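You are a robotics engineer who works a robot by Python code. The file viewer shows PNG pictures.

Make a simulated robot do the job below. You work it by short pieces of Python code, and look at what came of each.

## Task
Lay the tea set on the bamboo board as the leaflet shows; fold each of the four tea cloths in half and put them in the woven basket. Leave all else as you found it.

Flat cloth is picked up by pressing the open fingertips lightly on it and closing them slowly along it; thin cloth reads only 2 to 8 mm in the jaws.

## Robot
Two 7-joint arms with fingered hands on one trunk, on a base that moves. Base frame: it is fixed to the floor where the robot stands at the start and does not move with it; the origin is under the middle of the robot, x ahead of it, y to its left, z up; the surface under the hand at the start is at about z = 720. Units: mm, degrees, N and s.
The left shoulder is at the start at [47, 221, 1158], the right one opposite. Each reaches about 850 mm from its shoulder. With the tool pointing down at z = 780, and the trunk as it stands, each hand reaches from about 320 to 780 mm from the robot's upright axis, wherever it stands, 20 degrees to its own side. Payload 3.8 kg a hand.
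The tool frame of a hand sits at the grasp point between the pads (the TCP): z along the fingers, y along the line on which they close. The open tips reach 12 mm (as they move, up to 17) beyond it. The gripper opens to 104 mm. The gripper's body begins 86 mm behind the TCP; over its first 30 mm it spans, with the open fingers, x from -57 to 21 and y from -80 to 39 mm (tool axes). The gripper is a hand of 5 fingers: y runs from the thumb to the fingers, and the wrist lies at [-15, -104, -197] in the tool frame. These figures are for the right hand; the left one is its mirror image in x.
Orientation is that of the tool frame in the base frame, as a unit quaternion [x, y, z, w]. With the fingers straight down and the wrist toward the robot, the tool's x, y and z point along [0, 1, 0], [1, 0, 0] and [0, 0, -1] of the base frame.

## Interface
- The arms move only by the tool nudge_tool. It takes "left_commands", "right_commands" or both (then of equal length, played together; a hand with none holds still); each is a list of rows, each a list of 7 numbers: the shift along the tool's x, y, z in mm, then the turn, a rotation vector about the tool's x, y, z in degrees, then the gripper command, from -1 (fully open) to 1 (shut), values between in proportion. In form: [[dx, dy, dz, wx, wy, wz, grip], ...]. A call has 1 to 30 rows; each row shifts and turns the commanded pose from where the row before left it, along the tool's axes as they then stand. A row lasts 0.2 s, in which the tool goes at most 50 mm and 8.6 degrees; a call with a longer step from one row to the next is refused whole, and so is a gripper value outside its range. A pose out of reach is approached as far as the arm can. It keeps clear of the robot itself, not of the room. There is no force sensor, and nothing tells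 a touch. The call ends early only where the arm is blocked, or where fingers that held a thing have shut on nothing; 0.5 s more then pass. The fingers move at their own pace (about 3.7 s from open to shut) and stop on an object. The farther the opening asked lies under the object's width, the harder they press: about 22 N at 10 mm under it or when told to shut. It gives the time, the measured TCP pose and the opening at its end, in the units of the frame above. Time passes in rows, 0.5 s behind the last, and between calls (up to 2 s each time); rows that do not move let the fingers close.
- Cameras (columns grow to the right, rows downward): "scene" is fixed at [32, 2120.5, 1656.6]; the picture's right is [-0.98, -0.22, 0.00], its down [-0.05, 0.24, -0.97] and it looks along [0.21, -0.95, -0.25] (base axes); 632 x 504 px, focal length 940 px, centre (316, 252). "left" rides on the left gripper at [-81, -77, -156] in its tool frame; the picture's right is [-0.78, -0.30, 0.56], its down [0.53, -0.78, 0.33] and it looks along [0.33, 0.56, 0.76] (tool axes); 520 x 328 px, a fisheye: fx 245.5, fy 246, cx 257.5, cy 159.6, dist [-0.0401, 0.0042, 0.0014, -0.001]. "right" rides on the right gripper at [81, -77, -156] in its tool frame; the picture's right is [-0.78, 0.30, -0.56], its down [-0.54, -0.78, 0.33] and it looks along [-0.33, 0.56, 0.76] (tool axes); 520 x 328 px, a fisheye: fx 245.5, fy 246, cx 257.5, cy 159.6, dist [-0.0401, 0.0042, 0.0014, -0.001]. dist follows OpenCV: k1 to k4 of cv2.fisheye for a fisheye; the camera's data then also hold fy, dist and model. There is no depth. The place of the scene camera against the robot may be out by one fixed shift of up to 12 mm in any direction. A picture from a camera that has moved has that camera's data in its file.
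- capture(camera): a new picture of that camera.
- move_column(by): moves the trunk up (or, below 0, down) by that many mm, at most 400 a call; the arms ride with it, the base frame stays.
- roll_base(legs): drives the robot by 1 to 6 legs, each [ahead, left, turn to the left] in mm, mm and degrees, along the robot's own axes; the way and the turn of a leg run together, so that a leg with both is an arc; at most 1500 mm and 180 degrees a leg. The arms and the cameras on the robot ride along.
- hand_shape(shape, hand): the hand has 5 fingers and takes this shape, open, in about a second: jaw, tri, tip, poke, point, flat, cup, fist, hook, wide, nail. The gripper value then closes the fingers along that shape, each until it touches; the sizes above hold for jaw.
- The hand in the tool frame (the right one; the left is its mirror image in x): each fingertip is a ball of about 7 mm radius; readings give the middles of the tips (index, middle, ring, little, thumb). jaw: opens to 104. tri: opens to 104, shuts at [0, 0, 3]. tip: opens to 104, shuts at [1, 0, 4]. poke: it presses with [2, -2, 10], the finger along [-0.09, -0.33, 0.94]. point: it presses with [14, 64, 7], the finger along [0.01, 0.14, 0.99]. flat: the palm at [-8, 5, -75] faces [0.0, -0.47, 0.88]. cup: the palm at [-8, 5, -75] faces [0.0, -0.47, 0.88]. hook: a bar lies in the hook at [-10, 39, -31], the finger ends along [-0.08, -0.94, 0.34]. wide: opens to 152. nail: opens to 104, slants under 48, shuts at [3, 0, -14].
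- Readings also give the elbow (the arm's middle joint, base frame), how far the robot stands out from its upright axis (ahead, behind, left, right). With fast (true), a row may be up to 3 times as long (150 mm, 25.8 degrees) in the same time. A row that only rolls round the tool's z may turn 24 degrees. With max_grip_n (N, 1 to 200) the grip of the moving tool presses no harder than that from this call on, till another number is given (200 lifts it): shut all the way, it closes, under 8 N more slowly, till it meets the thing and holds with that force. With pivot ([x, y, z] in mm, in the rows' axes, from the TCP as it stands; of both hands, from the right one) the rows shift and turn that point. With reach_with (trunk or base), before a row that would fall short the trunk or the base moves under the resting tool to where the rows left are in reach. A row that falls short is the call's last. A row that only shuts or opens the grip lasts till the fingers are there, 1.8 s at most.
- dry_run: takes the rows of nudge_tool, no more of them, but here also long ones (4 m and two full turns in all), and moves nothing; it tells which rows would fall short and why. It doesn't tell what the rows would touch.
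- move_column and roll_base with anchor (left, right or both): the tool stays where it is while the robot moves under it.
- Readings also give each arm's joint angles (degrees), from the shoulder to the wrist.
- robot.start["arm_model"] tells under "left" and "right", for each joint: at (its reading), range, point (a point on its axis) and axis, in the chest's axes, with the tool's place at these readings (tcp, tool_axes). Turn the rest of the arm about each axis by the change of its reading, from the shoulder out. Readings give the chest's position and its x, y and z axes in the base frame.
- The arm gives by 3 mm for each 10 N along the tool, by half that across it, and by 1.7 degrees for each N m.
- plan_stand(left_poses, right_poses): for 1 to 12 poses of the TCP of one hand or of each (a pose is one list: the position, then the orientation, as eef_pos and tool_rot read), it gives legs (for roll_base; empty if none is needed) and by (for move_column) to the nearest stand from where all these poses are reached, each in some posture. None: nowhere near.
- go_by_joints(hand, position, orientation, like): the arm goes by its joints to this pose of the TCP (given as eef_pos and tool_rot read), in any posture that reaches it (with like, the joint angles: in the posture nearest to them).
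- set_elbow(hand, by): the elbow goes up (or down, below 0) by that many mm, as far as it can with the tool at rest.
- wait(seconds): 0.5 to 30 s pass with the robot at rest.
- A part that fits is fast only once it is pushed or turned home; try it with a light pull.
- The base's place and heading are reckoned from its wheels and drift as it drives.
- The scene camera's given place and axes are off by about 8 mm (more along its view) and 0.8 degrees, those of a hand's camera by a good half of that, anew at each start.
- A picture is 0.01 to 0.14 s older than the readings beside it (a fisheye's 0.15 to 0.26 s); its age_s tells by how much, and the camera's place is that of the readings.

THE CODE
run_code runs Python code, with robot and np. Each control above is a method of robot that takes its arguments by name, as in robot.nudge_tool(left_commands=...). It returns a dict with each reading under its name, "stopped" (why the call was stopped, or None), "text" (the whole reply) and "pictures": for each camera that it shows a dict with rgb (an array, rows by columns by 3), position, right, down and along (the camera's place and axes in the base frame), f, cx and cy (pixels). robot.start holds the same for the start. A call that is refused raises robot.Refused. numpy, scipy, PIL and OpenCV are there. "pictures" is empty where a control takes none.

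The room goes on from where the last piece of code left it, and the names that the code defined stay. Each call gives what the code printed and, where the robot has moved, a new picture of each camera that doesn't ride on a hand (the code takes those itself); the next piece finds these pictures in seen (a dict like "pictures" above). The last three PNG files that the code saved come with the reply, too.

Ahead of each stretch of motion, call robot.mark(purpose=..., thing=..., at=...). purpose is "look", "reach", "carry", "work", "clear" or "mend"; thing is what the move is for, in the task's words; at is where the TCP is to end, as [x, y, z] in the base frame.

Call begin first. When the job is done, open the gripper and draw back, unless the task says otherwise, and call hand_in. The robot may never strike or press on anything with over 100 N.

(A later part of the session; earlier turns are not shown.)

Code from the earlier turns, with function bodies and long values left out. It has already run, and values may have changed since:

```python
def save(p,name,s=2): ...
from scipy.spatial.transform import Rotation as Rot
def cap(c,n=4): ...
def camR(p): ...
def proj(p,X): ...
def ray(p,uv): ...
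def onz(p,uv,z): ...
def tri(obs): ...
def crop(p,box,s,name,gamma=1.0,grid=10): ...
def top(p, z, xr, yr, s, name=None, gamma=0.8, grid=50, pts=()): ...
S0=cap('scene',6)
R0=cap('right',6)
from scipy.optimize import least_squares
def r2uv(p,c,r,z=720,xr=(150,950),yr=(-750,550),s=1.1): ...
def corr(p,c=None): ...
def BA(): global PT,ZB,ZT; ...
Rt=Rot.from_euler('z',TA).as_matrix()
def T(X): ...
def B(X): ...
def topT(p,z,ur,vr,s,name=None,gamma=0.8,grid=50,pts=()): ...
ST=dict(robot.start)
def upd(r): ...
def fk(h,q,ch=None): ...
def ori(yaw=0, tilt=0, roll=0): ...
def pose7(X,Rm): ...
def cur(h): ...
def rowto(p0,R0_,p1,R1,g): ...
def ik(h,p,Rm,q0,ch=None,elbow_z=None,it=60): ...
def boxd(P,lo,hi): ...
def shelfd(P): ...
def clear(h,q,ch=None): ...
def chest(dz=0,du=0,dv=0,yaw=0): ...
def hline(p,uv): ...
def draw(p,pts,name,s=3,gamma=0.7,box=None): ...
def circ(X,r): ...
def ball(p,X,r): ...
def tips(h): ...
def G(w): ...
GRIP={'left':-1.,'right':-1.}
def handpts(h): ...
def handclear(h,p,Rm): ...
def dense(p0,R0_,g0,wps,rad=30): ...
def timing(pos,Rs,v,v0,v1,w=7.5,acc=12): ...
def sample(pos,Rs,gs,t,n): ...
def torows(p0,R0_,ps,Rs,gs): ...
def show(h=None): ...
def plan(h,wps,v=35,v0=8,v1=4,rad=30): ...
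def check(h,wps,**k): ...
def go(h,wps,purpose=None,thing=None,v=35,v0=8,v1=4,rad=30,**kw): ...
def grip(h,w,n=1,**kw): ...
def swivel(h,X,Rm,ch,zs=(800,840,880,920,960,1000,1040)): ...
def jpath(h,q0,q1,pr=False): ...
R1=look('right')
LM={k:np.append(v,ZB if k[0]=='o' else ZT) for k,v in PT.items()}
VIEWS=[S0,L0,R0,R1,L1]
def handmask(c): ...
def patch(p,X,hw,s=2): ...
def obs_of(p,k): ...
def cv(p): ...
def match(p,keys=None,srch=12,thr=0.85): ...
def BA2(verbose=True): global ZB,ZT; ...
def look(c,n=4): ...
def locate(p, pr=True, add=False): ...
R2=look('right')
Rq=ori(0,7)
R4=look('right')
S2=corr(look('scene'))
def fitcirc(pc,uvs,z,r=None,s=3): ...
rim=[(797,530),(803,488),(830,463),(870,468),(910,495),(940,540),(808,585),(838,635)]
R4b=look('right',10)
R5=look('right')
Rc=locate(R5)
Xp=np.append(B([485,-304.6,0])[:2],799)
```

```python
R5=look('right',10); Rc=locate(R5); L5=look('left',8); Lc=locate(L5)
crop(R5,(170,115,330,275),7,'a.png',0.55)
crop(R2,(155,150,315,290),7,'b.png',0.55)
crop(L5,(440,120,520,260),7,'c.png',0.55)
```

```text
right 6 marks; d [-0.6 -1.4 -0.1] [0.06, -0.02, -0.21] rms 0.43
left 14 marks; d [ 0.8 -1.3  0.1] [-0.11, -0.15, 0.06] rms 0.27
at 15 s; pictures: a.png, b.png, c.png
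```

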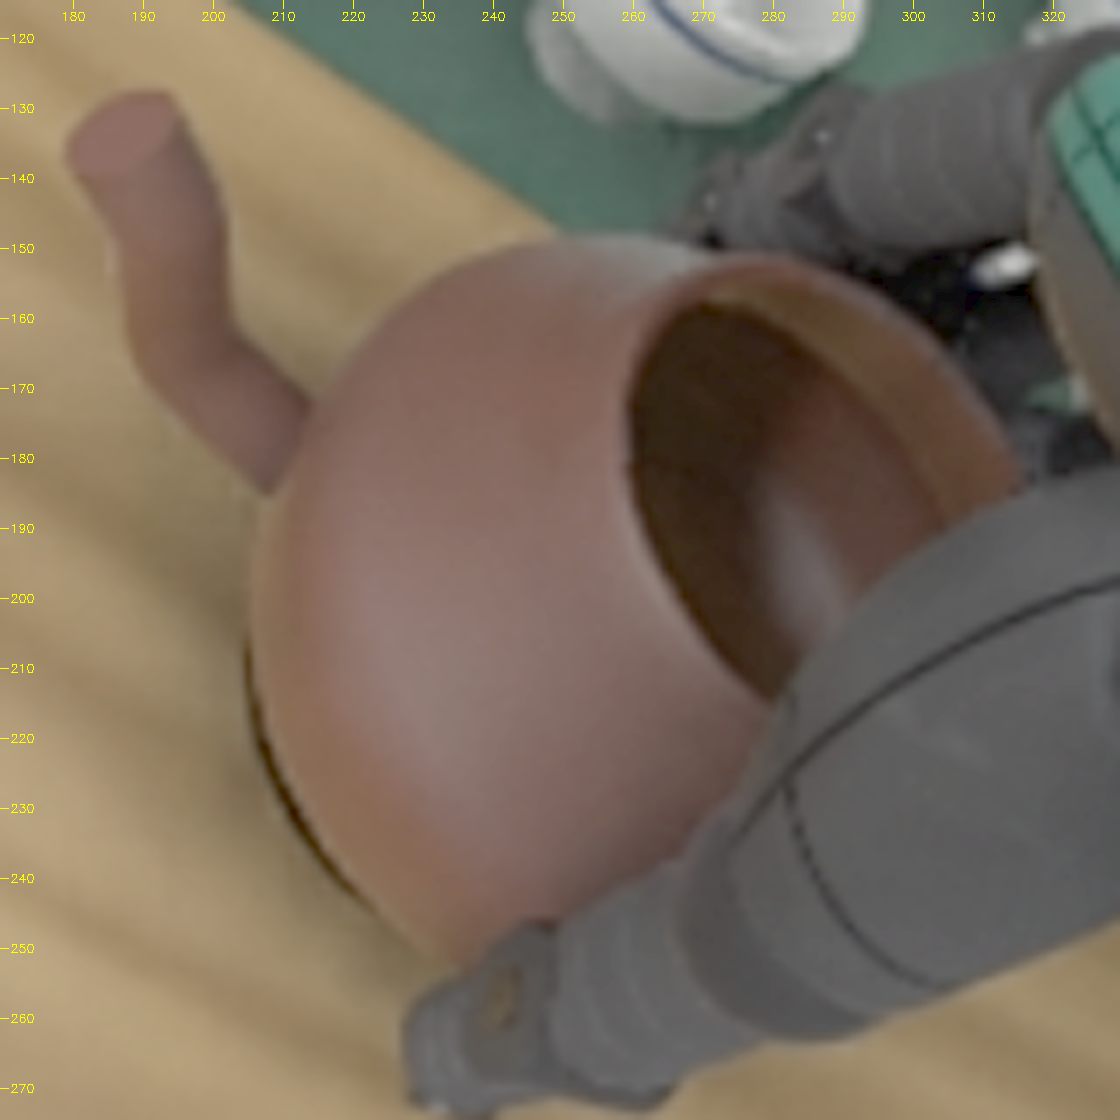

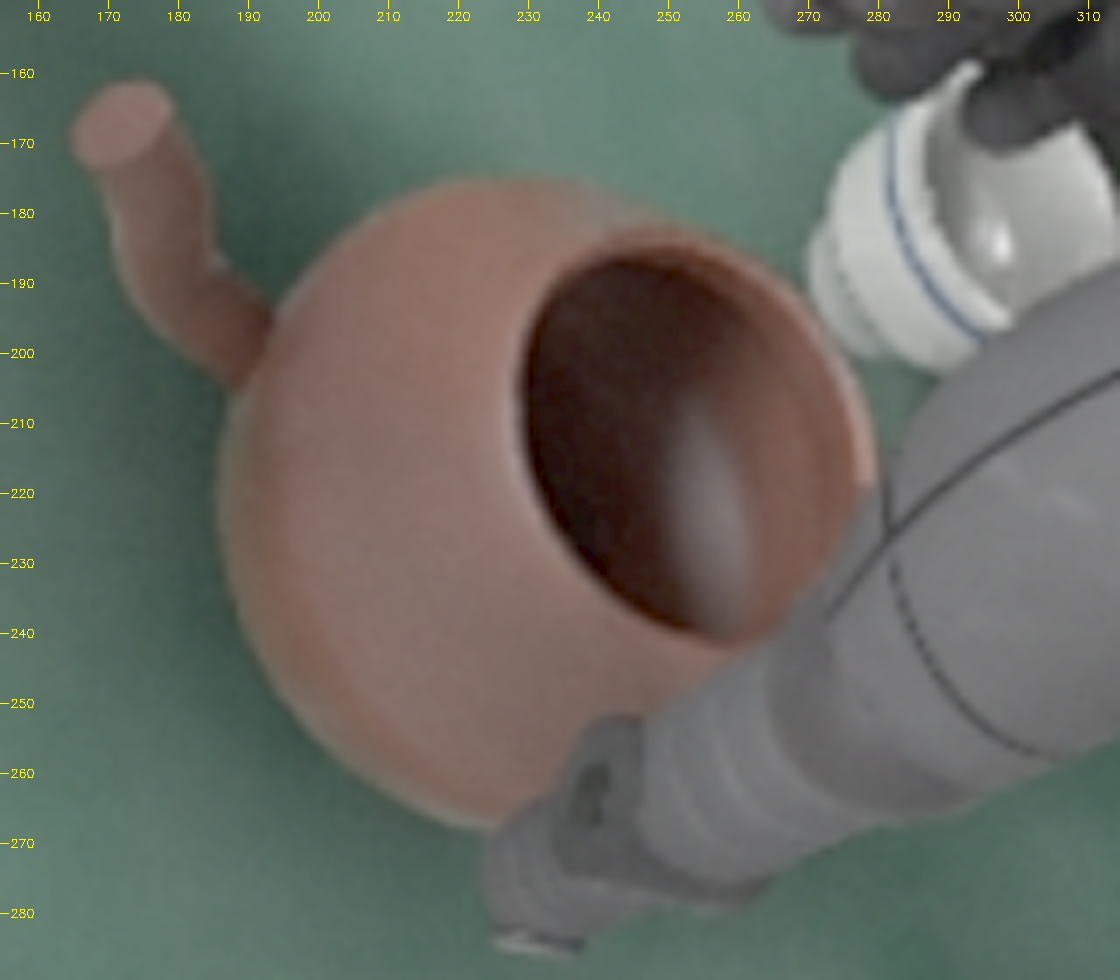

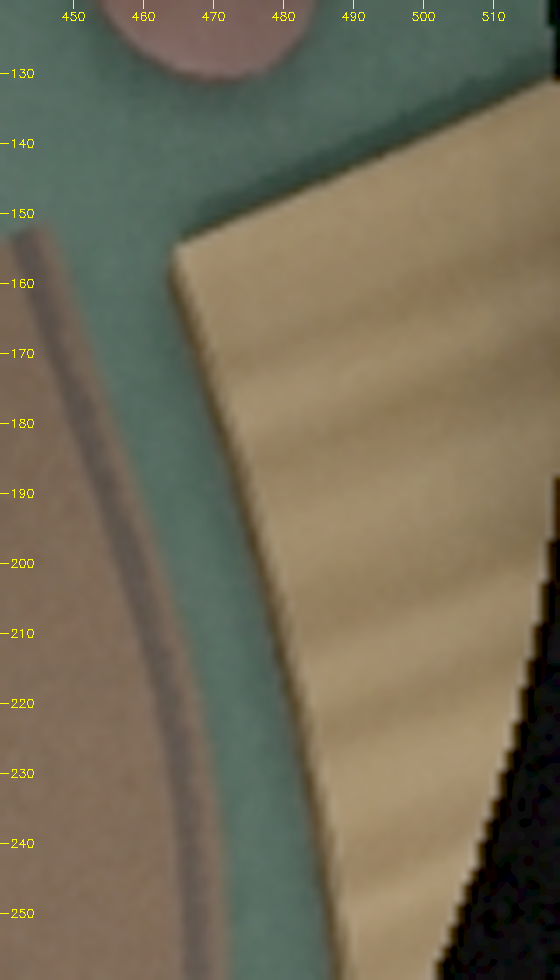

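```python
def cp(pts,o,s): return (np.array(pts,float))/s-.5+np.array(o)
D5=dict(inn=cp([(625,440),(630,390),(650,335),(632,510),(660,580),(710,650),(765,698)],(170,115),7),out=cp([(770,254),(850,283),(930,335),(985,405),(1020,465)],(170,115),7),
 bel=cp([(620,233),(540,238),(450,268),(370,330),(315,400),(272,500),(250,600),(255,700),(290,790),(350,880),(440,968)],(170,115),7),sp=cp([(123,133)],(170,115),7)[0])
D2=dict(inn=cp([(522,380),(540,300),(528,470),(560,540),(620,605),(700,640)],(155,150),7),out=cp([(660,225),(740,250),(810,310),(860,390),(878,460)],(155,150),7),
 bel=cp([(500,177),(420,190),(340,243),(275,320),(232,400),(217,500),(235,610),(290,710),(380,790),(470,826)],(155,150),7),sp=cp([(123,124)],(155,150),7)[0])
D1=dict(inn=cp([(476,340),(482,290),(495,410),(535,475),(590,525)],(195,90),9),out=cp([(550,241),(620,265),(680,320),(728,395)],(195,90),9),
 bel=cp([(400,241),(330,255),(265,300),(220,360),(180,440),(170,500),(185,610),(330,792),(420,830),(510,842),(620,815),(700,755),(745,660)],(195,90),9),sp=cp([(127,130)],(195,90),9)[0])
def potres(pc,D,F,Rm,sh):
    a,c,h,ri,ro,H,sr,sz=sh; o=Rm.T@(pc['position']-F); res=[]
    for key,r in (('inn',ri),('out',ro)):
        for uv in D[key]:
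            d=Rm.T@ray(pc,uv); X=o+d*(H-o[2])/d[2]; res.append((np.hypot(X[0],X[1])-r)*.8)
    for uv in D['bel']:
        d=Rm.T@ray(pc,uv); sc=np.array([1,1,a/c]); d2=d*sc; d2/=np.linalg.norm(d2); res.append(np.linalg.norm(np.cross((o-[0,0,h])*sc,d2))-a)
    res+=list(proj(pc,F+Rm@np.array([sr,0,sz]))-D['sp']); return res
def Rz(y,tu=0,tv=0): return Rt@Rot.from_rotvec(np.radians([-tv,tu,0])).as_matrix()@Rot.from_euler('z',y,degrees=True).as_matrix()
c1,c2=cv(R1),cv(R2)
f=lambda x: potres(c1,D1,B([x[0],x[1],ZT]),Rz(x[2]),x[3:])+potres(c2,D2,B([x[0],x[1],ZT]),Rz(x[2]),x[3:])
s=least_squares(f,[748,-271,113,45.5,38,32,23,26,70,76,64]); print(s.x,np.std(s.fun)); SH=s.x[3:]
f=lambda x: potres(Rc,D5,B(x[:3]),Rz(*x[3:]),SH)
s=least_squares(f,[485,-304,732,90,0,0]); print(s.x,np.std(s.fun)); print(np.sqrt(np.diag(np.linalg.inv(s.jac.T@s.jac)))*.5)
print(fitcirc(Rc,[tuple(v) for v in cp([(245,670),(258,745),(295,825),(350,892)],(170,115),7)],732.7,31.3,s=1))
```

```text
[ 749.4 -271.9  114.9   46.5   38.7   32.2   24.5   28.    67.6   77.8   64.7] 0.655003026463945
[ 488.1 -310.9  733.4   91.4   -0.8    5.9] 0.3307044617094835
[0.6 0.4 0.5 0.4 0.5 0.4]
(array([ 485.1, -303.7,   25. ]), np.float64(0.2))
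at 15 s; pictures: none, as the robot has not moved
```

```python
Rq2=ori(-1,7.5,5.5)
go('right',[([483.5,-301,773],Rq),([481.8,-299.3,773],Rq2)],'mend','teapot',v=6,v0=4,v1=2,rad=3)
R6=look('right',8); Rc=locate(R6); print(ST['right_fingertips'])
Rm=cur('right')[1]; print(Rot.from_matrix(Rq2.T@Rm).as_rotvec(degrees=True))
crop(R6,(170,115,330,275),7,'a.png',0.55)
```

```text
right T [ 481.8 -300.5  767.9] w 91.8 elb [  36. -408.  894.] q [-32.  35.  40. 137.  41. -59.  24.] chestz 1078.8
right 6 marks; d [-1.5 -1.6 -1.6] [-0.17, 0.16, 0.01] rms 0.31
[[5.7, 52.4, 3.9], [-12.2, 49.5, 5.4], [-26.6, 48.6, 0.0], [-41.9, 47.1, -14.2], [0.3, -49.8, 3.5]]
[ 0.1 -0.   0.3]
at 16 s; pictures: scene, a.png
```

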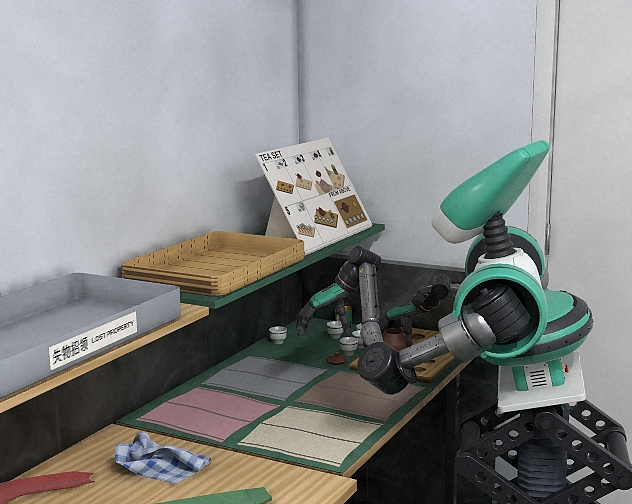

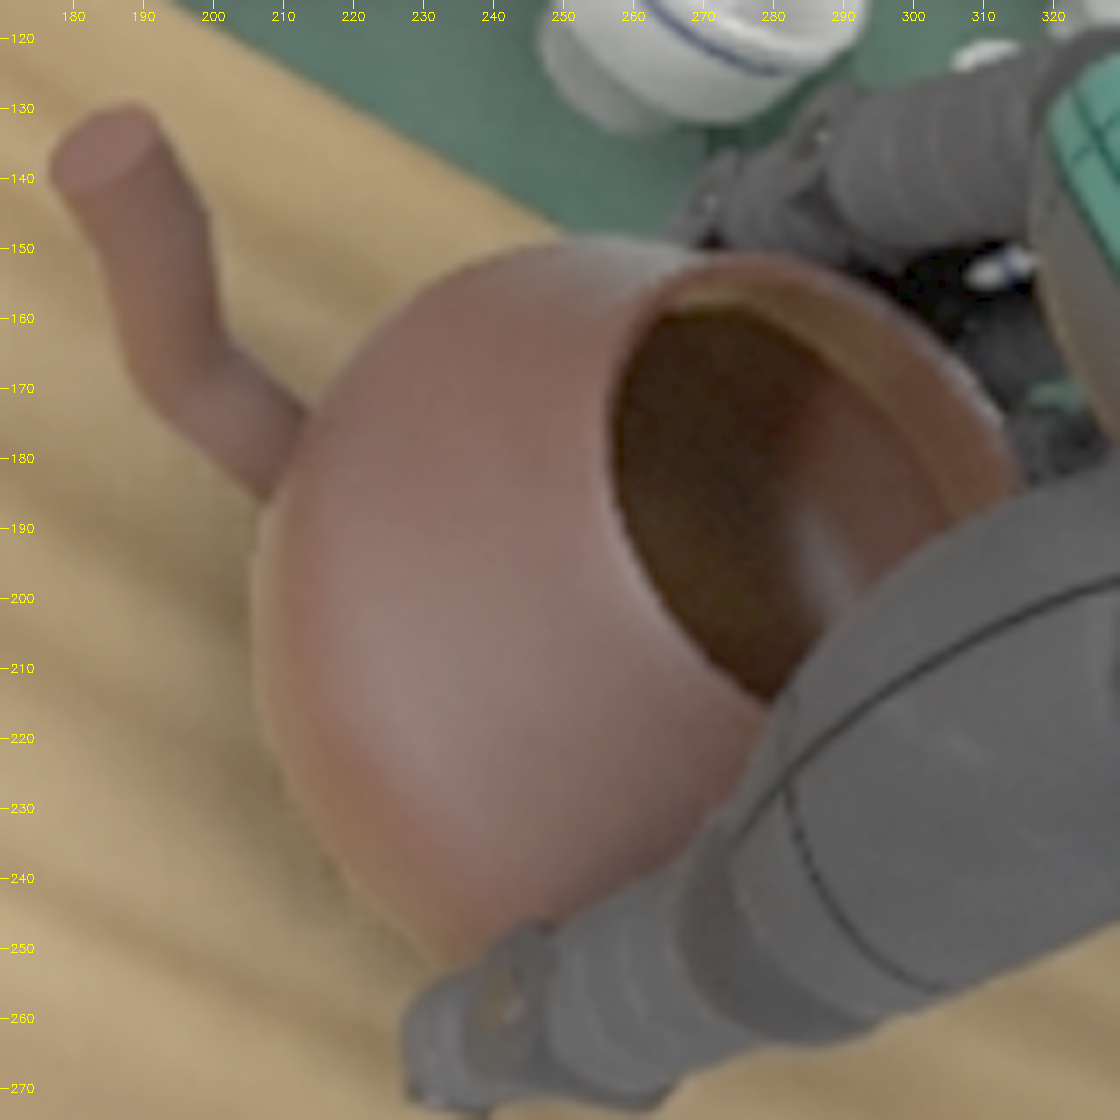

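```python
D6=dict(inn=cp([(609,450),(615,390),(640,330),(615,520),(648,595),(705,660),(762,700)],(170,115),7),out=cp([(760,254),(850,280),(930,338),(985,405),(1020,470)],(170,115),7),
 bel=cp([(610,233),(540,239),(450,270),(370,332),(315,402),(272,505),(251,600),(257,700),(292,790),(350,880),(440,968)],(170,115),7),sp=cp([(106,147)],(170,115),7)[0])
f=lambda x: potres(Rc,D6,B(x[:3]),Rz(*x[3:]),SH)
s=least_squares(f,[485,-304,732,90,0,0]); print(s.x,np.std(s.fun))
for p in (R4,R5,R6): VIEWS.append(p) if not any(p is q for q in VIEWS) else None
BA2(); Rc=cv(R6); c1,c2=cv(R1),cv(R2)
f=lambda x: potres(c1,D1,B([x[0],x[1],ZT]),Rz(x[2]),x[3:])+potres(c2,D2,B([x[0],x[1],ZT]),Rz(x[2]),x[3:])
s=least_squares(f,[748,-271,113,45.5,38,32,23,26,70,76,64]); print(s.x,np.std(s.fun)); SH=s.x[3:]
f=lambda x: potres(Rc,D6,B(x[:3]),Rz(*x[3:]),SH)
s=least_squares(f,[485,-304,732,90,0,0]); print(s.x,np.std(s.fun),T(LM['oBig']))
print(T(tips('right')+R6['d'][:3]))
```

```text
[ 485.3 -307.7  733.8   90.    -1.6    2.8] 0.3509026955998204
{'scene': [-4.74, 1.24, -8.04, 0.78, -0.07, 0.71], 'left': [-3.27, -0.61, 0.61, 0.1, -0.05, -0.16], 'right': [-0.22, -0.76, -2.37, 0.22, -0.03, 0.14]} ZT 718.3 ZB 733.0 cost 20
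left [ 0.6 -1.4  0.3] [-0.09, -0.13, 0.07]
right [-1.9  2.8  0.1] [0.05, 0.13, 0.09]
right [ 0.7 -0.1  0.9] [0.06, -0.09, -0.19]
right [-0.1 -1.3  0.1] [0.05, -0.02, -0.18]
right [-0.9 -1.4 -1.3] [-0.2, 0.15, 0.06]
[ 750.3 -271.9  114.8   46.5   38.7   32.6   24.6   28.    68.    77.8   65.1] 0.652463436705937
[ 485.9 -307.6  733.7   90.    -1.5    2.8] 0.350971816088205 [ 486.1 -304.6  733. ]
[[ 533.5 -297.7  770. ]
 [ 530.5 -315.2  766.4]
 [ 528.6 -330.   770.2]
 [ 524.9 -346.5  782.6]
 [ 432.1 -299.6  756.7]]
at 16 s; pictures: none, as the robot has not moved
```

```python
CMD={h:cur(h) for h in('left','right')}
def plan(h,wps,v=35,v0=8,v1=4,rad=30):
    p0,R0_=CMD[h]; d=dense(p0,R0_,GRIP[h],wps,rad); t=timing(d[0],d[1],v,v0,v1); n=max(1,int(np.ceil(t[-1])))
    s=sample(*d,t,n); return torows(p0,R0_,*s),s
def go(h,wps,purpose=None,thing=None,v=35,v0=8,v1=4,rad=30,**kw):
    rows,s=plan(h,wps,v,v0,v1,rad)
    if purpose: robot.mark(purpose=purpose,thing=thing,at=[float(x) for x in s[0][-1]])
    CMD[h]=(s[0][-1],s[1][-1])
    for i in range(0,len(rows),30):
        r=upd(robot.nudge_tool(**{h+'_commands':rows[i:i+30]},**kw)); GRIP[h]=rows[i:i+30][-1][6]
        if r['stopped']: print('STOPPED',r['stopped']); CMD[h]=cur(h); break
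    show(h); print('   off cmd',T(cur(h)[0]-CMD[h][0])); return r
Rq3=ori(0,6.3,8)
go('right',[([482.3,-298.8,768.5],Rq3),([482.3,-298.8,761.5],Rq3)],'carry','teapot',v=4,v0=3,v1=2,rad=1)
R7=look('right',8); Rc=locate(R7); print(ST['right_fingertips'])
crop(R7,(170,115,330,275),7,'a.png',0.55)
```

```text
right T [ 481.5 -298.6  763. ] w 91.8 elb [  39. -410.  895.] q [-32.  35.  41. 135.  45. -58.  21.] chestz 1078.9
   off cmd [-0.8  0.2  1.5]
right 6 marks; d [-0.  -1.2  0. ] [0.04, -0.01, -0.16] rms 0.22
[[5.7, 52.4, 3.9], [-12.1, 50.7, 5.2], [-26.6, 48.6, 0.0], [-41.9, 47.1, -14.2], [-0.4, -50.3, 3.8]]
at 17 s; pictures: scene, a.png
```

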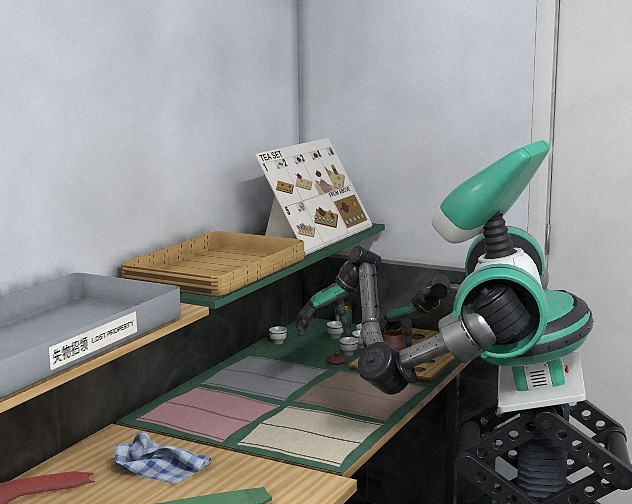

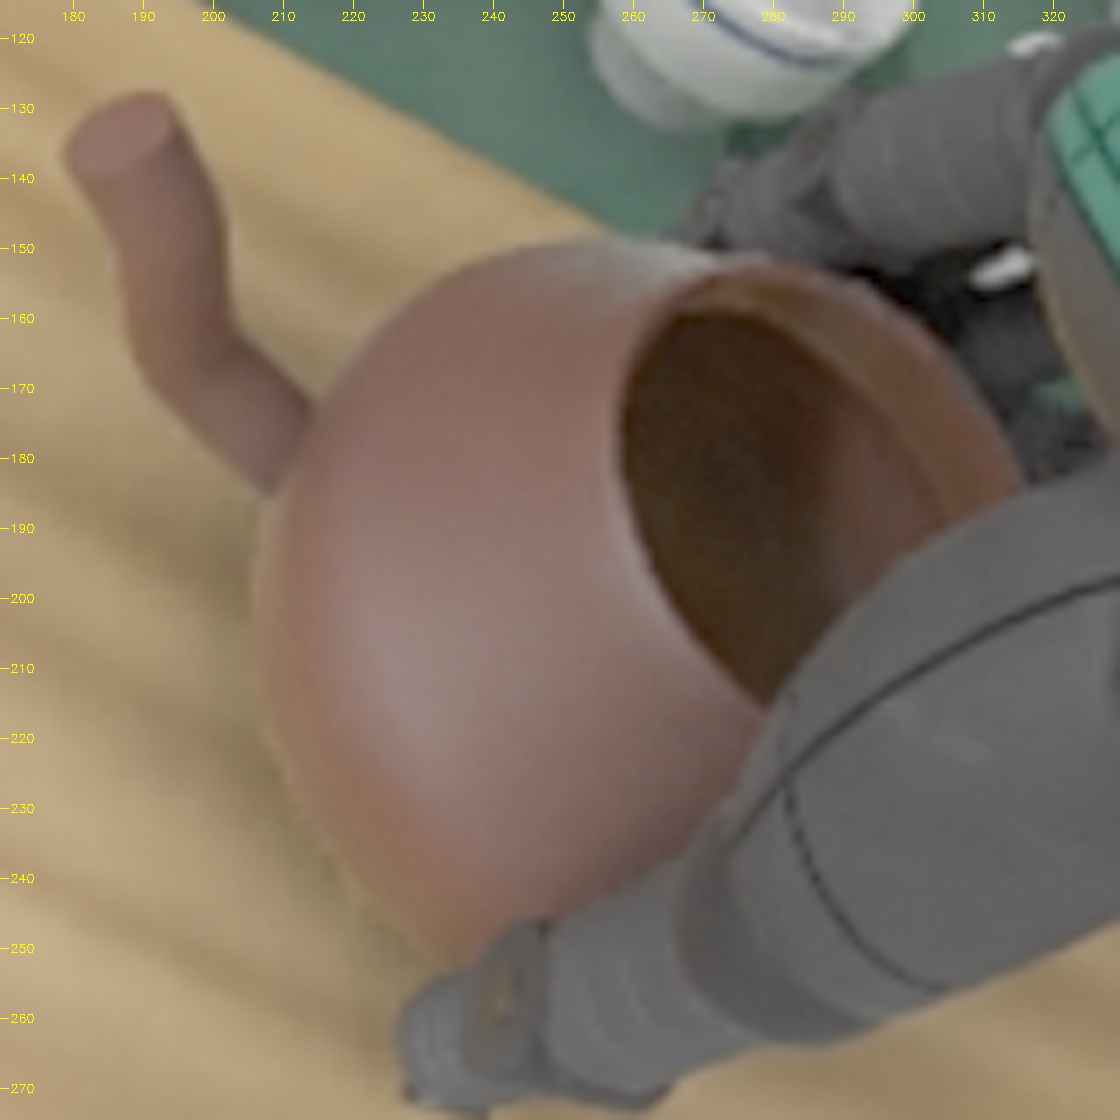

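```python
robot.mark(purpose='clear',thing='teapot',at=B([486,-296,825]).tolist())
grip('right',104,1)
Rl=ori(10,0)
go('right',[([483,-299,790],ori(0,6.3,6)),([486,-296,828],ori(0,5,2))],v=25,v0=5,v1=20)
go('right',[([560,-255,825],ori(6,2),G(70)),([621.5,-213,785],Rl,G(44))],'reach','teapot lid',v=35,v0=20)
R8=look('right'); Rc=locate(R8,add=True)
draw(Rc,[LM['#knob'],circ(LM['#knob'],8),circ(LM['#lid'],29),circ(B([486,-304.6,797]),28)]+[ball(Rc,x+R8['d'][:3],7) for x in tips('right')],'a.png',3)
print(ST['right_fingertips'])
```

```text
right width 100.1 None [[5.9, 57.7, 3.1], [-10.9, 59.6, 3.9], [-28.0, 60.0, -0.3], [-42.1, 55.8, -18.7], [0.0, -60.5, 1.4]]
right T [ 485.5 -296.5  828. ] w 96.5 elb [  73. -434.  913.] q [-30.  44.  48. 140.  47. -72.  28.] chestz 1078.7
   off cmd [-0.5 -0.5  0. ]
right T [ 621.4 -213.3  784.6] w 44.6 elb [ 293. -430. 1131.] q [-28. 110.  19. 111.  61. -36.  59.] chestz 1076.6
   off cmd [-0.1 -0.3 -0.4]
right 7 marks; d [0.5 2.7 0.7] [0.1, -0.01, 0.03] rms 0.49
[[5.5, 27.6, 3.6], [-10.8, 29.4, 3.6], [-26.7, 30.0, 0.8], [-41.9, 31.8, -11.3], [0.5, -31.1, 3.3]]
at 22 s; pictures: scene, a.png
```

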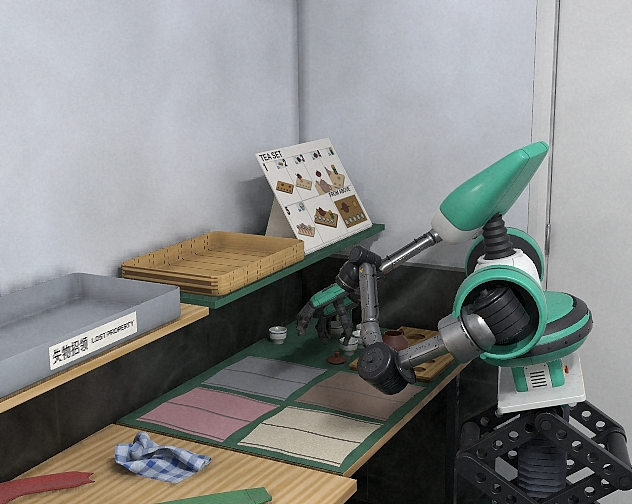

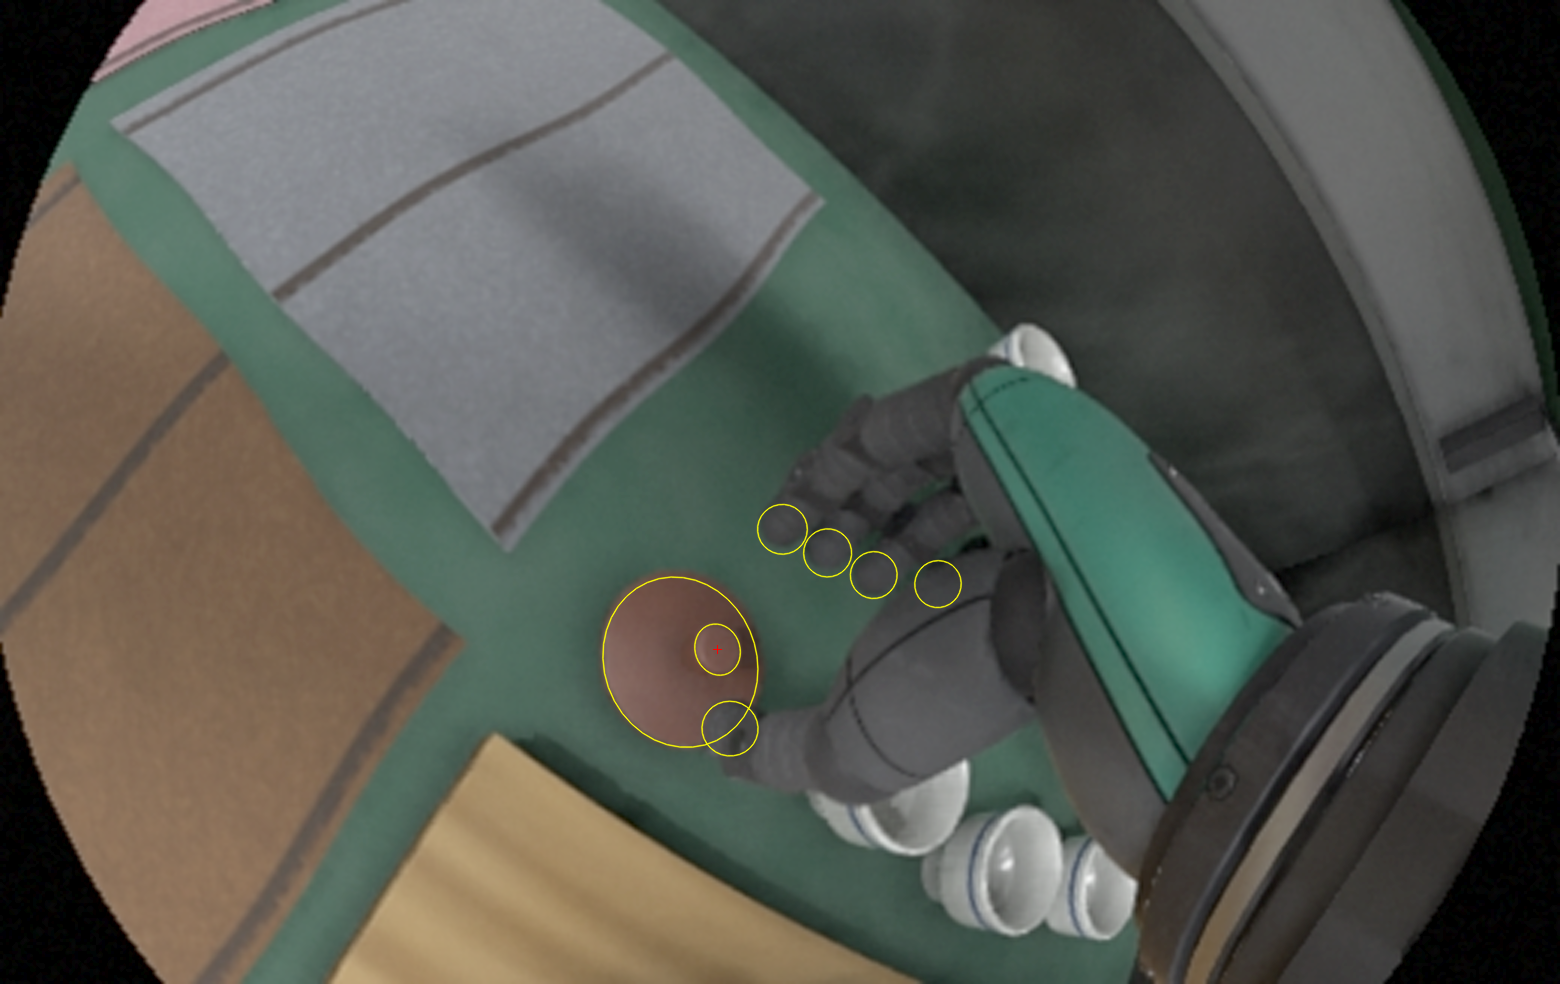

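```python
def tcpfor(Xtrue,Rm,off,d): # told TCP (table frame) so that the tool point off is at Xtrue (base frame)
    return T(np.asarray(Xtrue)-Rm@np.array(off,float)-d)
K=LM['#knob'].copy(); print(T(K)); K[2]=742.7
X=tcpfor(K+B([0.5,-0.3,0]),Rl,[-2.3,-0.5,3.6],R8['d'][:3]); print(X)
go('right',[(X+[0,0,18],Rl,G(36)),(X,Rl,G(34))],'reach','teapot lid',v=15,v1=3,rad=8)
grip('right',4,2,max_grip_n=10)
R9=look('right'); Rc=locate(R9)
draw(Rc,[LM['#knob'],circ(LM['#knob'],8),circ(LM['#lid'],29)]+[ball(Rc,x+R9['d'][:3],7) for x in tips('right')],'a.png',7,box=(180,120,340,280))
```

```text
[ 622.3 -214.6  748. ]
[ 622.5 -215.2  745.6]
right T [ 622.5 -215.3  745.6] w 35.6 elb [ 308. -422. 1123.] q [-36. 112.  21. 108.  54. -32.  66.] chestz 1076.6
   off cmd [ 0.1 -0.1  0. ]
right width 11.9 None [[5.5, 10.1, 4.2], [-10.1, 8.3, 2.8], [-27.0, 6.5, 0.3], [-42.2, 7.7, -11.7], [-0.5, -14.0, 1.9]]
right 6 marks; d [1.1 3.  0.7] [0.11, -0.1, -0.04] rms 0.62
at 26 s; pictures: scene, a.png
```

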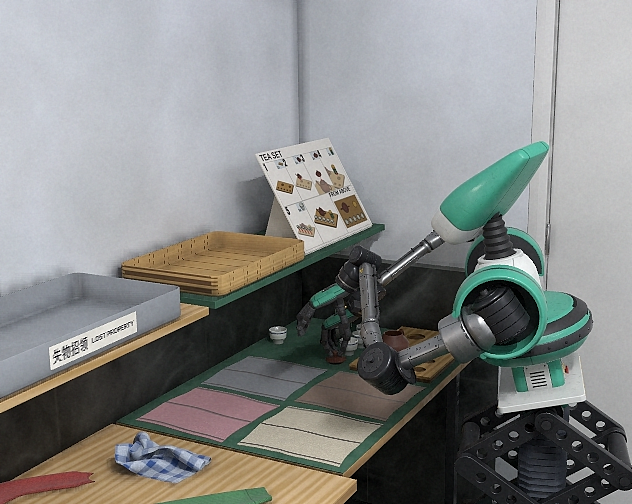

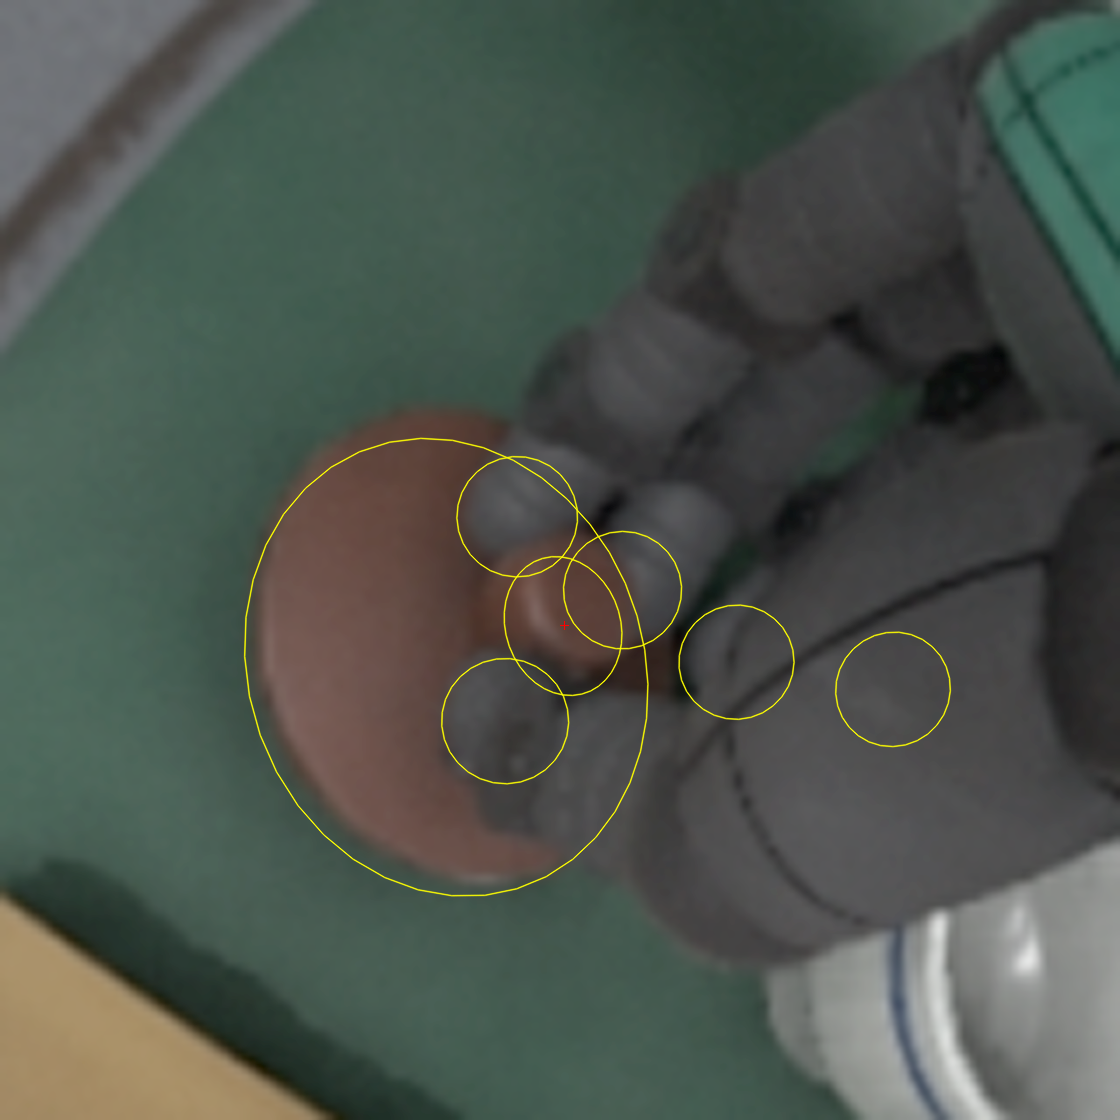

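```python
w=[([620,-216,800],Rl),([575,-250,845],Rl),([487,-303,848],Rl),([486,-303,836],Rl)]
check('right',w)
go('right',w,'carry','teapot lid',v=30,v0=4,rad=25)
R10=look('right',8); Rc=locate(R10,add=True); print(ST['right_fingertips'])
crop(R10,(150,140,330,300),7,'a.png',0.6)
S2=corr(look('scene')); crop(S2,(360,290,430,360),14,'b.png',0.7)
```

```text
10 rows; shelf/wall clear [ 68. 182.]
every row is in reach
right T [ 486.1 -303.5  836.3] w 9.0 elb [  99. -440.  911.] q [-24.  47.  49. 135.  58. -78.  14.] chestz 1076.9
   off cmd [ 0.1 -0.5  0.3]
right 7 marks; d [ 0.1 -0.3  2.3] [0.22, -0.3, -0.15] rms 0.22
[[5.5, 10.1, 4.2], [-11.7, 8.5, 3.1], [-27.2, 3.6, 0.7], [-41.9, 7.4, -12.5], [0.3, -13.5, 2.9]]
at 28 s; pictures: scene, a.png, b.png
```

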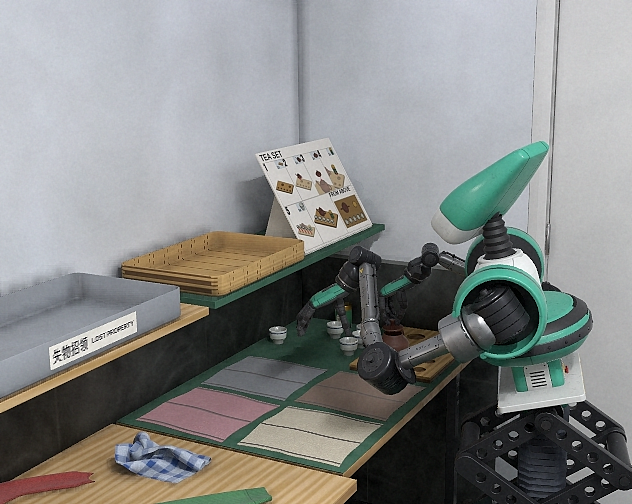

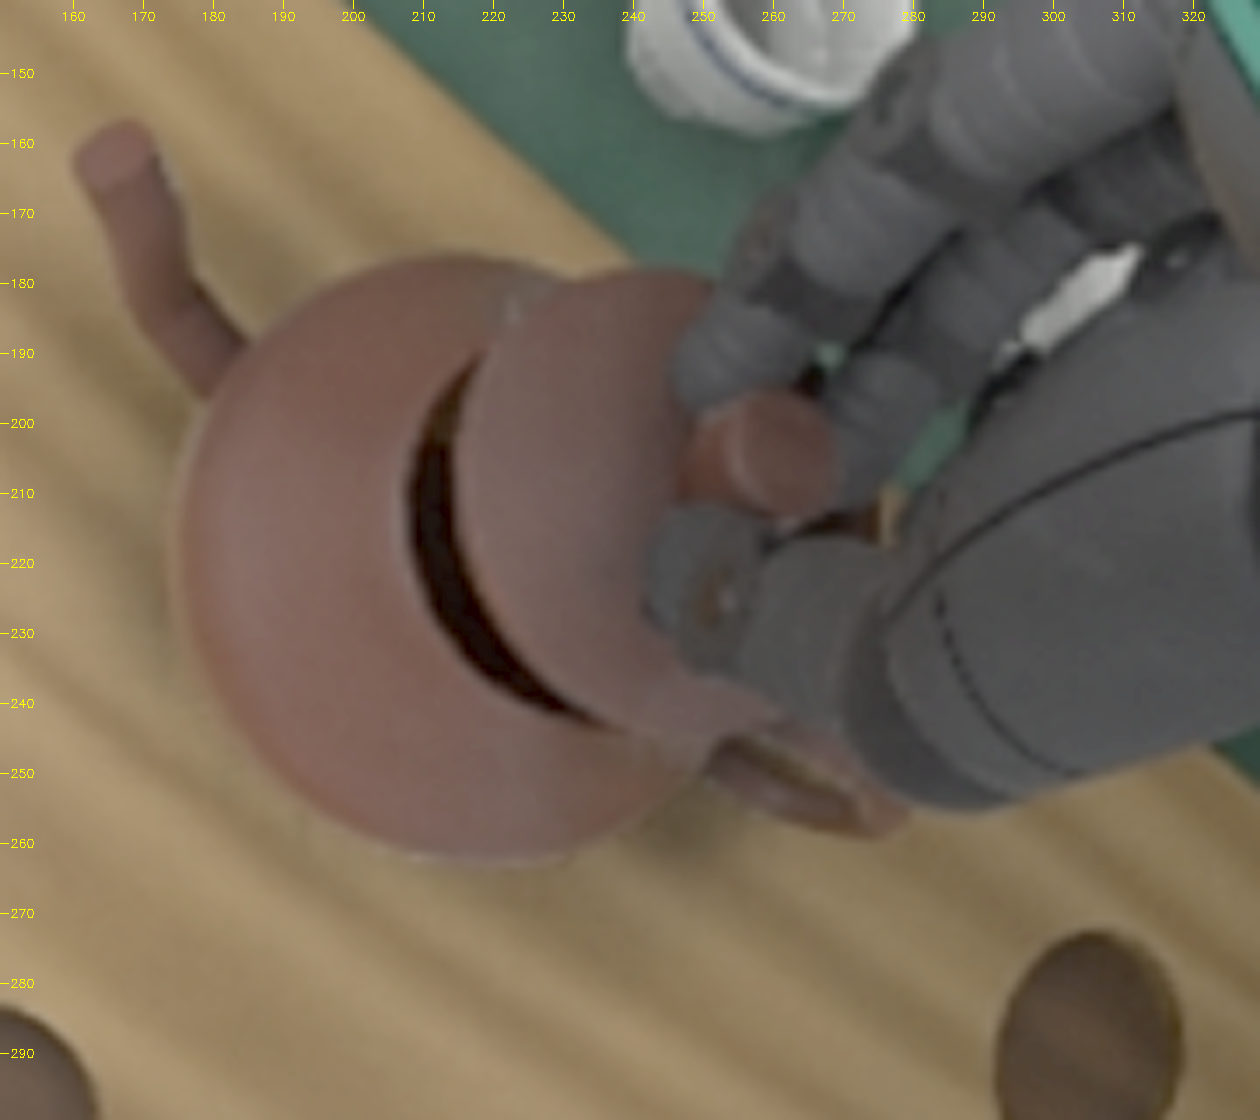

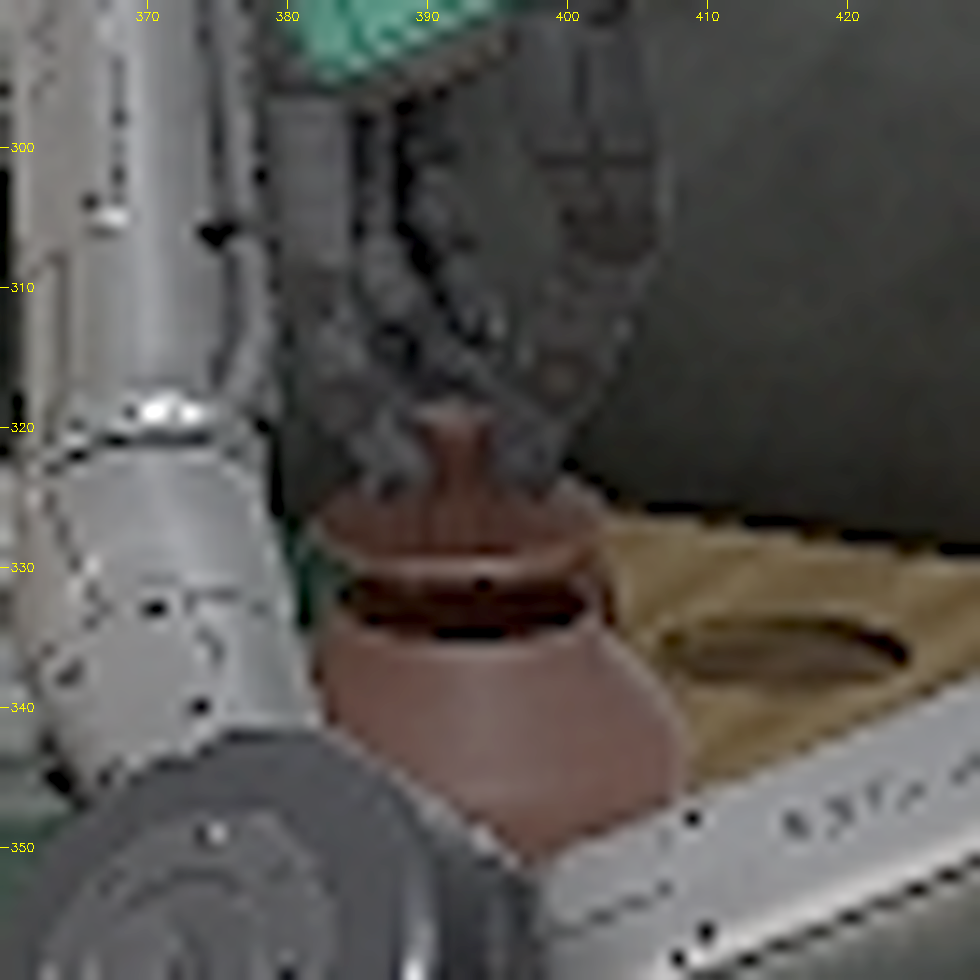

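```python
o=(150,140)
D10=dict(inn=cp([(405,510),(412,440),(445,380),(415,580),(455,650),(520,700),(590,727)],o,7),out=[],bel=cp([(450,254),(360,268),(280,318),(215,390),(180,470),(172,560),(190,660),(240,755),(320,825),(410,860),(500,868),(600,845),(690,780)],o,7),sp=cp([(113,154)],o,7)[0])
S2=corr(look('scene'))
f=lambda x: potres(Rc,D10,B(x[:3]),Rz(*x[3:]),SH)
s=least_squares(f,[485,-304,732,90,0,0]); print('pot',s.x,np.std(s.fun))
f=lambda x: potres(Rc,D10,B(x[:3]),Rz(*x[3:]),SH)+list((proj(S2,B(x[:3])+Rz(*x[3:])@[0,0,SH[5]])-[392.7,332.7])*3)
s=least_squares(f,[485,-304,732,90,0,0]); print('pot+scene',s.x,np.std(s.fun), 'rim',T(B(s.x[:3])+Rz(*s.x[3:])@[0,0,SH[5]]))
lidp=[tuple(v) for v in cp([(650,267),(570,280),(505,325),(467,390),(455,470),(468,560),(510,640),(570,700),(650,735),(730,738)],o,7)]
for z in (812,815,818,821): print(z,fitcirc(Rc,lidp,z,s=1),T(onz(Rc,cp([(783,455)],o,7)[0],z+23.3)),T(onz(S2,(392.4,326.8),z)))
print(T(tri([(Rc,cp([(783,455)],o,7)[0]),(S2,(391.8,319.2))])[0]))
print(fitcirc(cv(R2),[(174,760),(195,705),(255,684),(325,710),(362,780),(345,860),(285,891),(215,865)],724.7))
print(T(tips('right')+R10['d'][:3]))
```

```text
pot [ 487.1 -304.7  730.2   90.1   -2.2    1.6] 0.5024022661865571
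pot+scene [ 487.1 -304.7  729.9   90.1   -2.2    1.6] 0.482053853960562 rim [ 484.5 -302.8  797.9]
812 (array([ 490.3, -307.4,   31. ]), np.float64(0.5)) [ 491.2 -306.9  835.3] [ 489.5 -312.3  812. ]
815 (array([ 488.7, -306.2,   30.5]), np.float64(0.4)) [ 489.4 -305.6  838.3] [ 485.9 -303.8  815. ]
818 (array([ 487.2, -305. ,   30. ]), np.float64(0.4)) [ 487.6 -304.3  841.3] [ 482.3 -295.4  818. ]
821 (array([ 485.6, -303.9,   29.5]), np.float64(0.4)) [ 485.8 -303.   844.3] [ 478.7 -287.   821. ]
[ 489.6 -306.3  836.9]
(array([ 621.4, -214.7,   30.5]), np.float64(0.7))
[[ 495.1 -296.6  834.3]
 [ 496.5 -313.8  835.4]
 [ 494.4 -329.9  837.9]
 [ 500.8 -343.7  851.1]
 [ 472.8 -305.8  835.7]]
at 28 s; pictures: none, as the robot has not moved
```

```python
go('right',[([483,-300.7,831],Rl),([483,-300.7,820],Rl)],'carry','teapot lid',v=4,v0=3,v1=2,rad=2)
R11=look('right',8); Rc=locate(R11); print(ST['right_fingertips'])
crop(R11,(150,130,330,290),7,'a.png',0.6)
S2=corr(look('scene')); crop(S2,(360,290,430,360),14,'b.png',0.7)
```

```text
right T [ 482.8 -300.9  820.9] w 8.6 elb [  90. -436.  907.] q [-25.  45.  47. 136.  56. -76.  13.] chestz 1076.9
   off cmd [-0.2 -0.2  0.9]
right 7 marks; d [ 0.2 -0.5 -0.1] [0.03, -0.04, -0.1] rms 0.14
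[[5.5, 10.1, 4.2], [-11.7, 8.5, 3.1], [-27.2, 3.6, 0.7], [-41.9, 7.4, -12.5], [-0.9, -15.5, 2.5]]
at 30 s; pictures: scene, a.png, b.png
```

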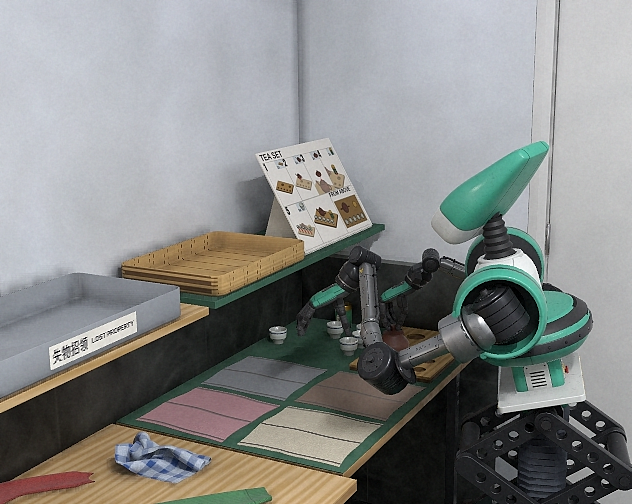

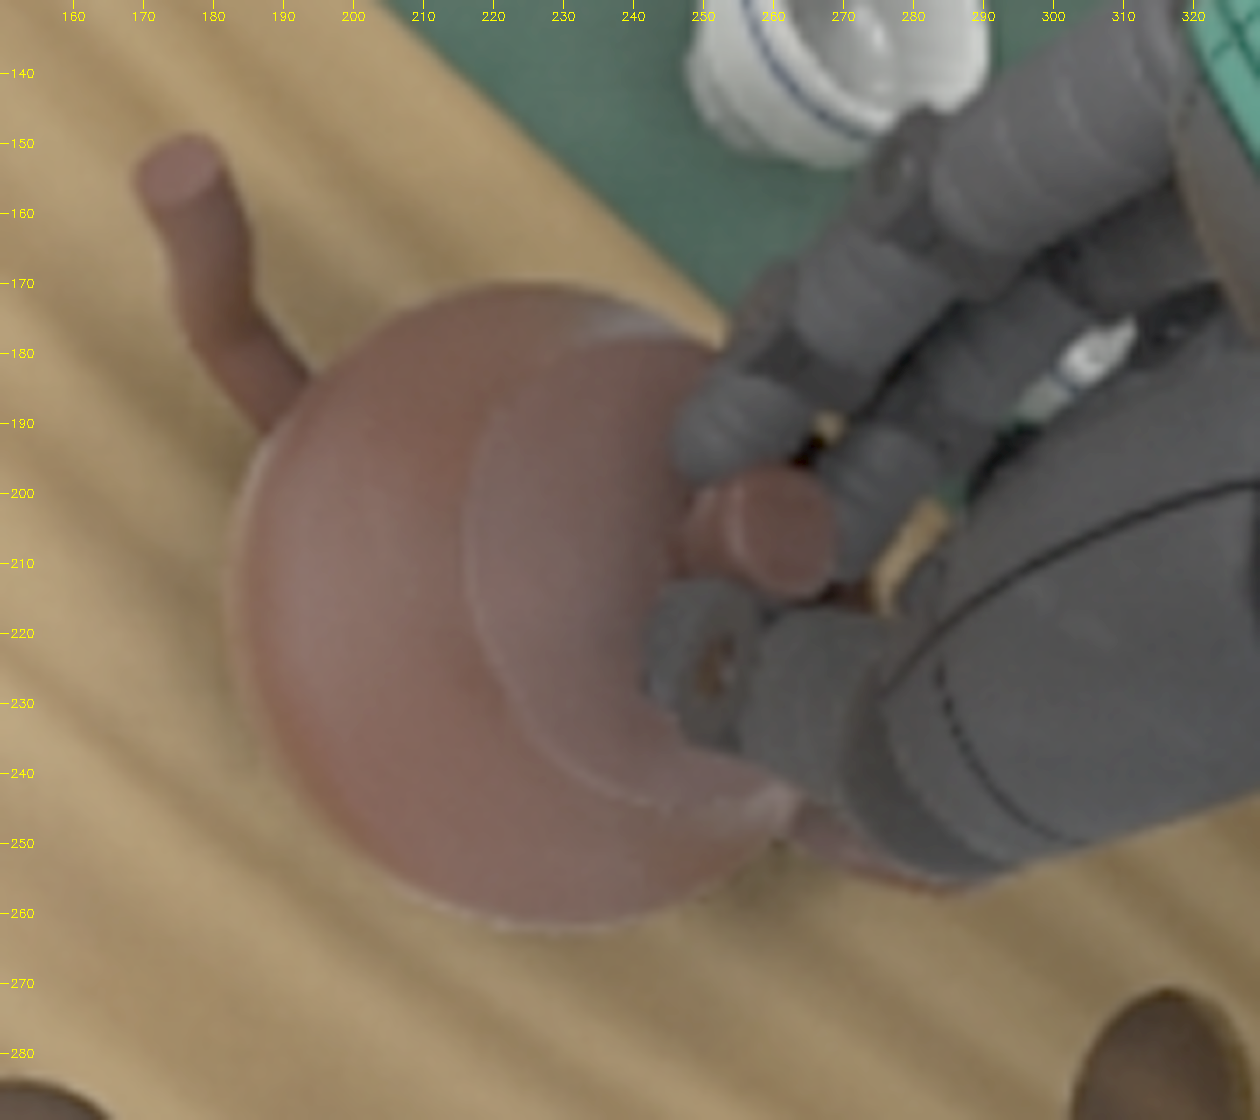

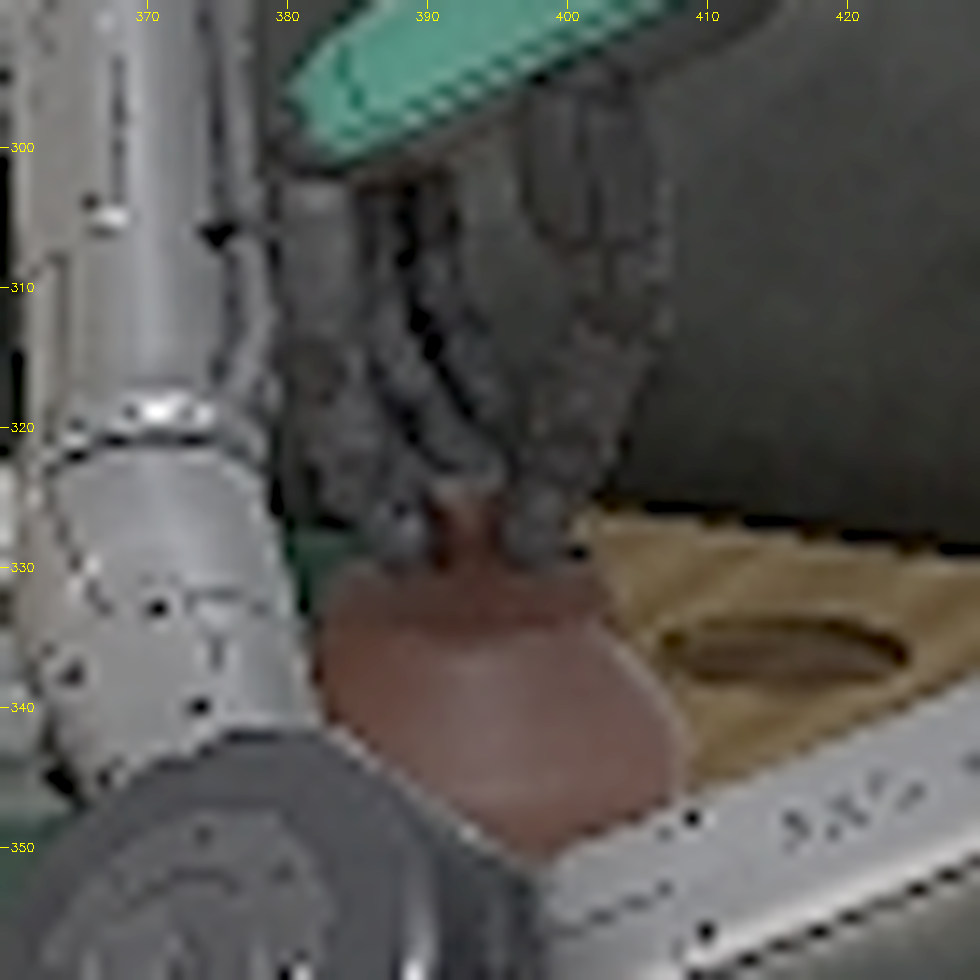

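```python
crop(R5,(300,85,410,160),10,'a.png',0.55)
crop(R1,(310,230,380,300),10,'b.png',0.5)
crop(R11,(290,260,350,328),10,'c.png',0.6)
```

```text
at 30 s; pictures: a.png, b.png, c.png
```

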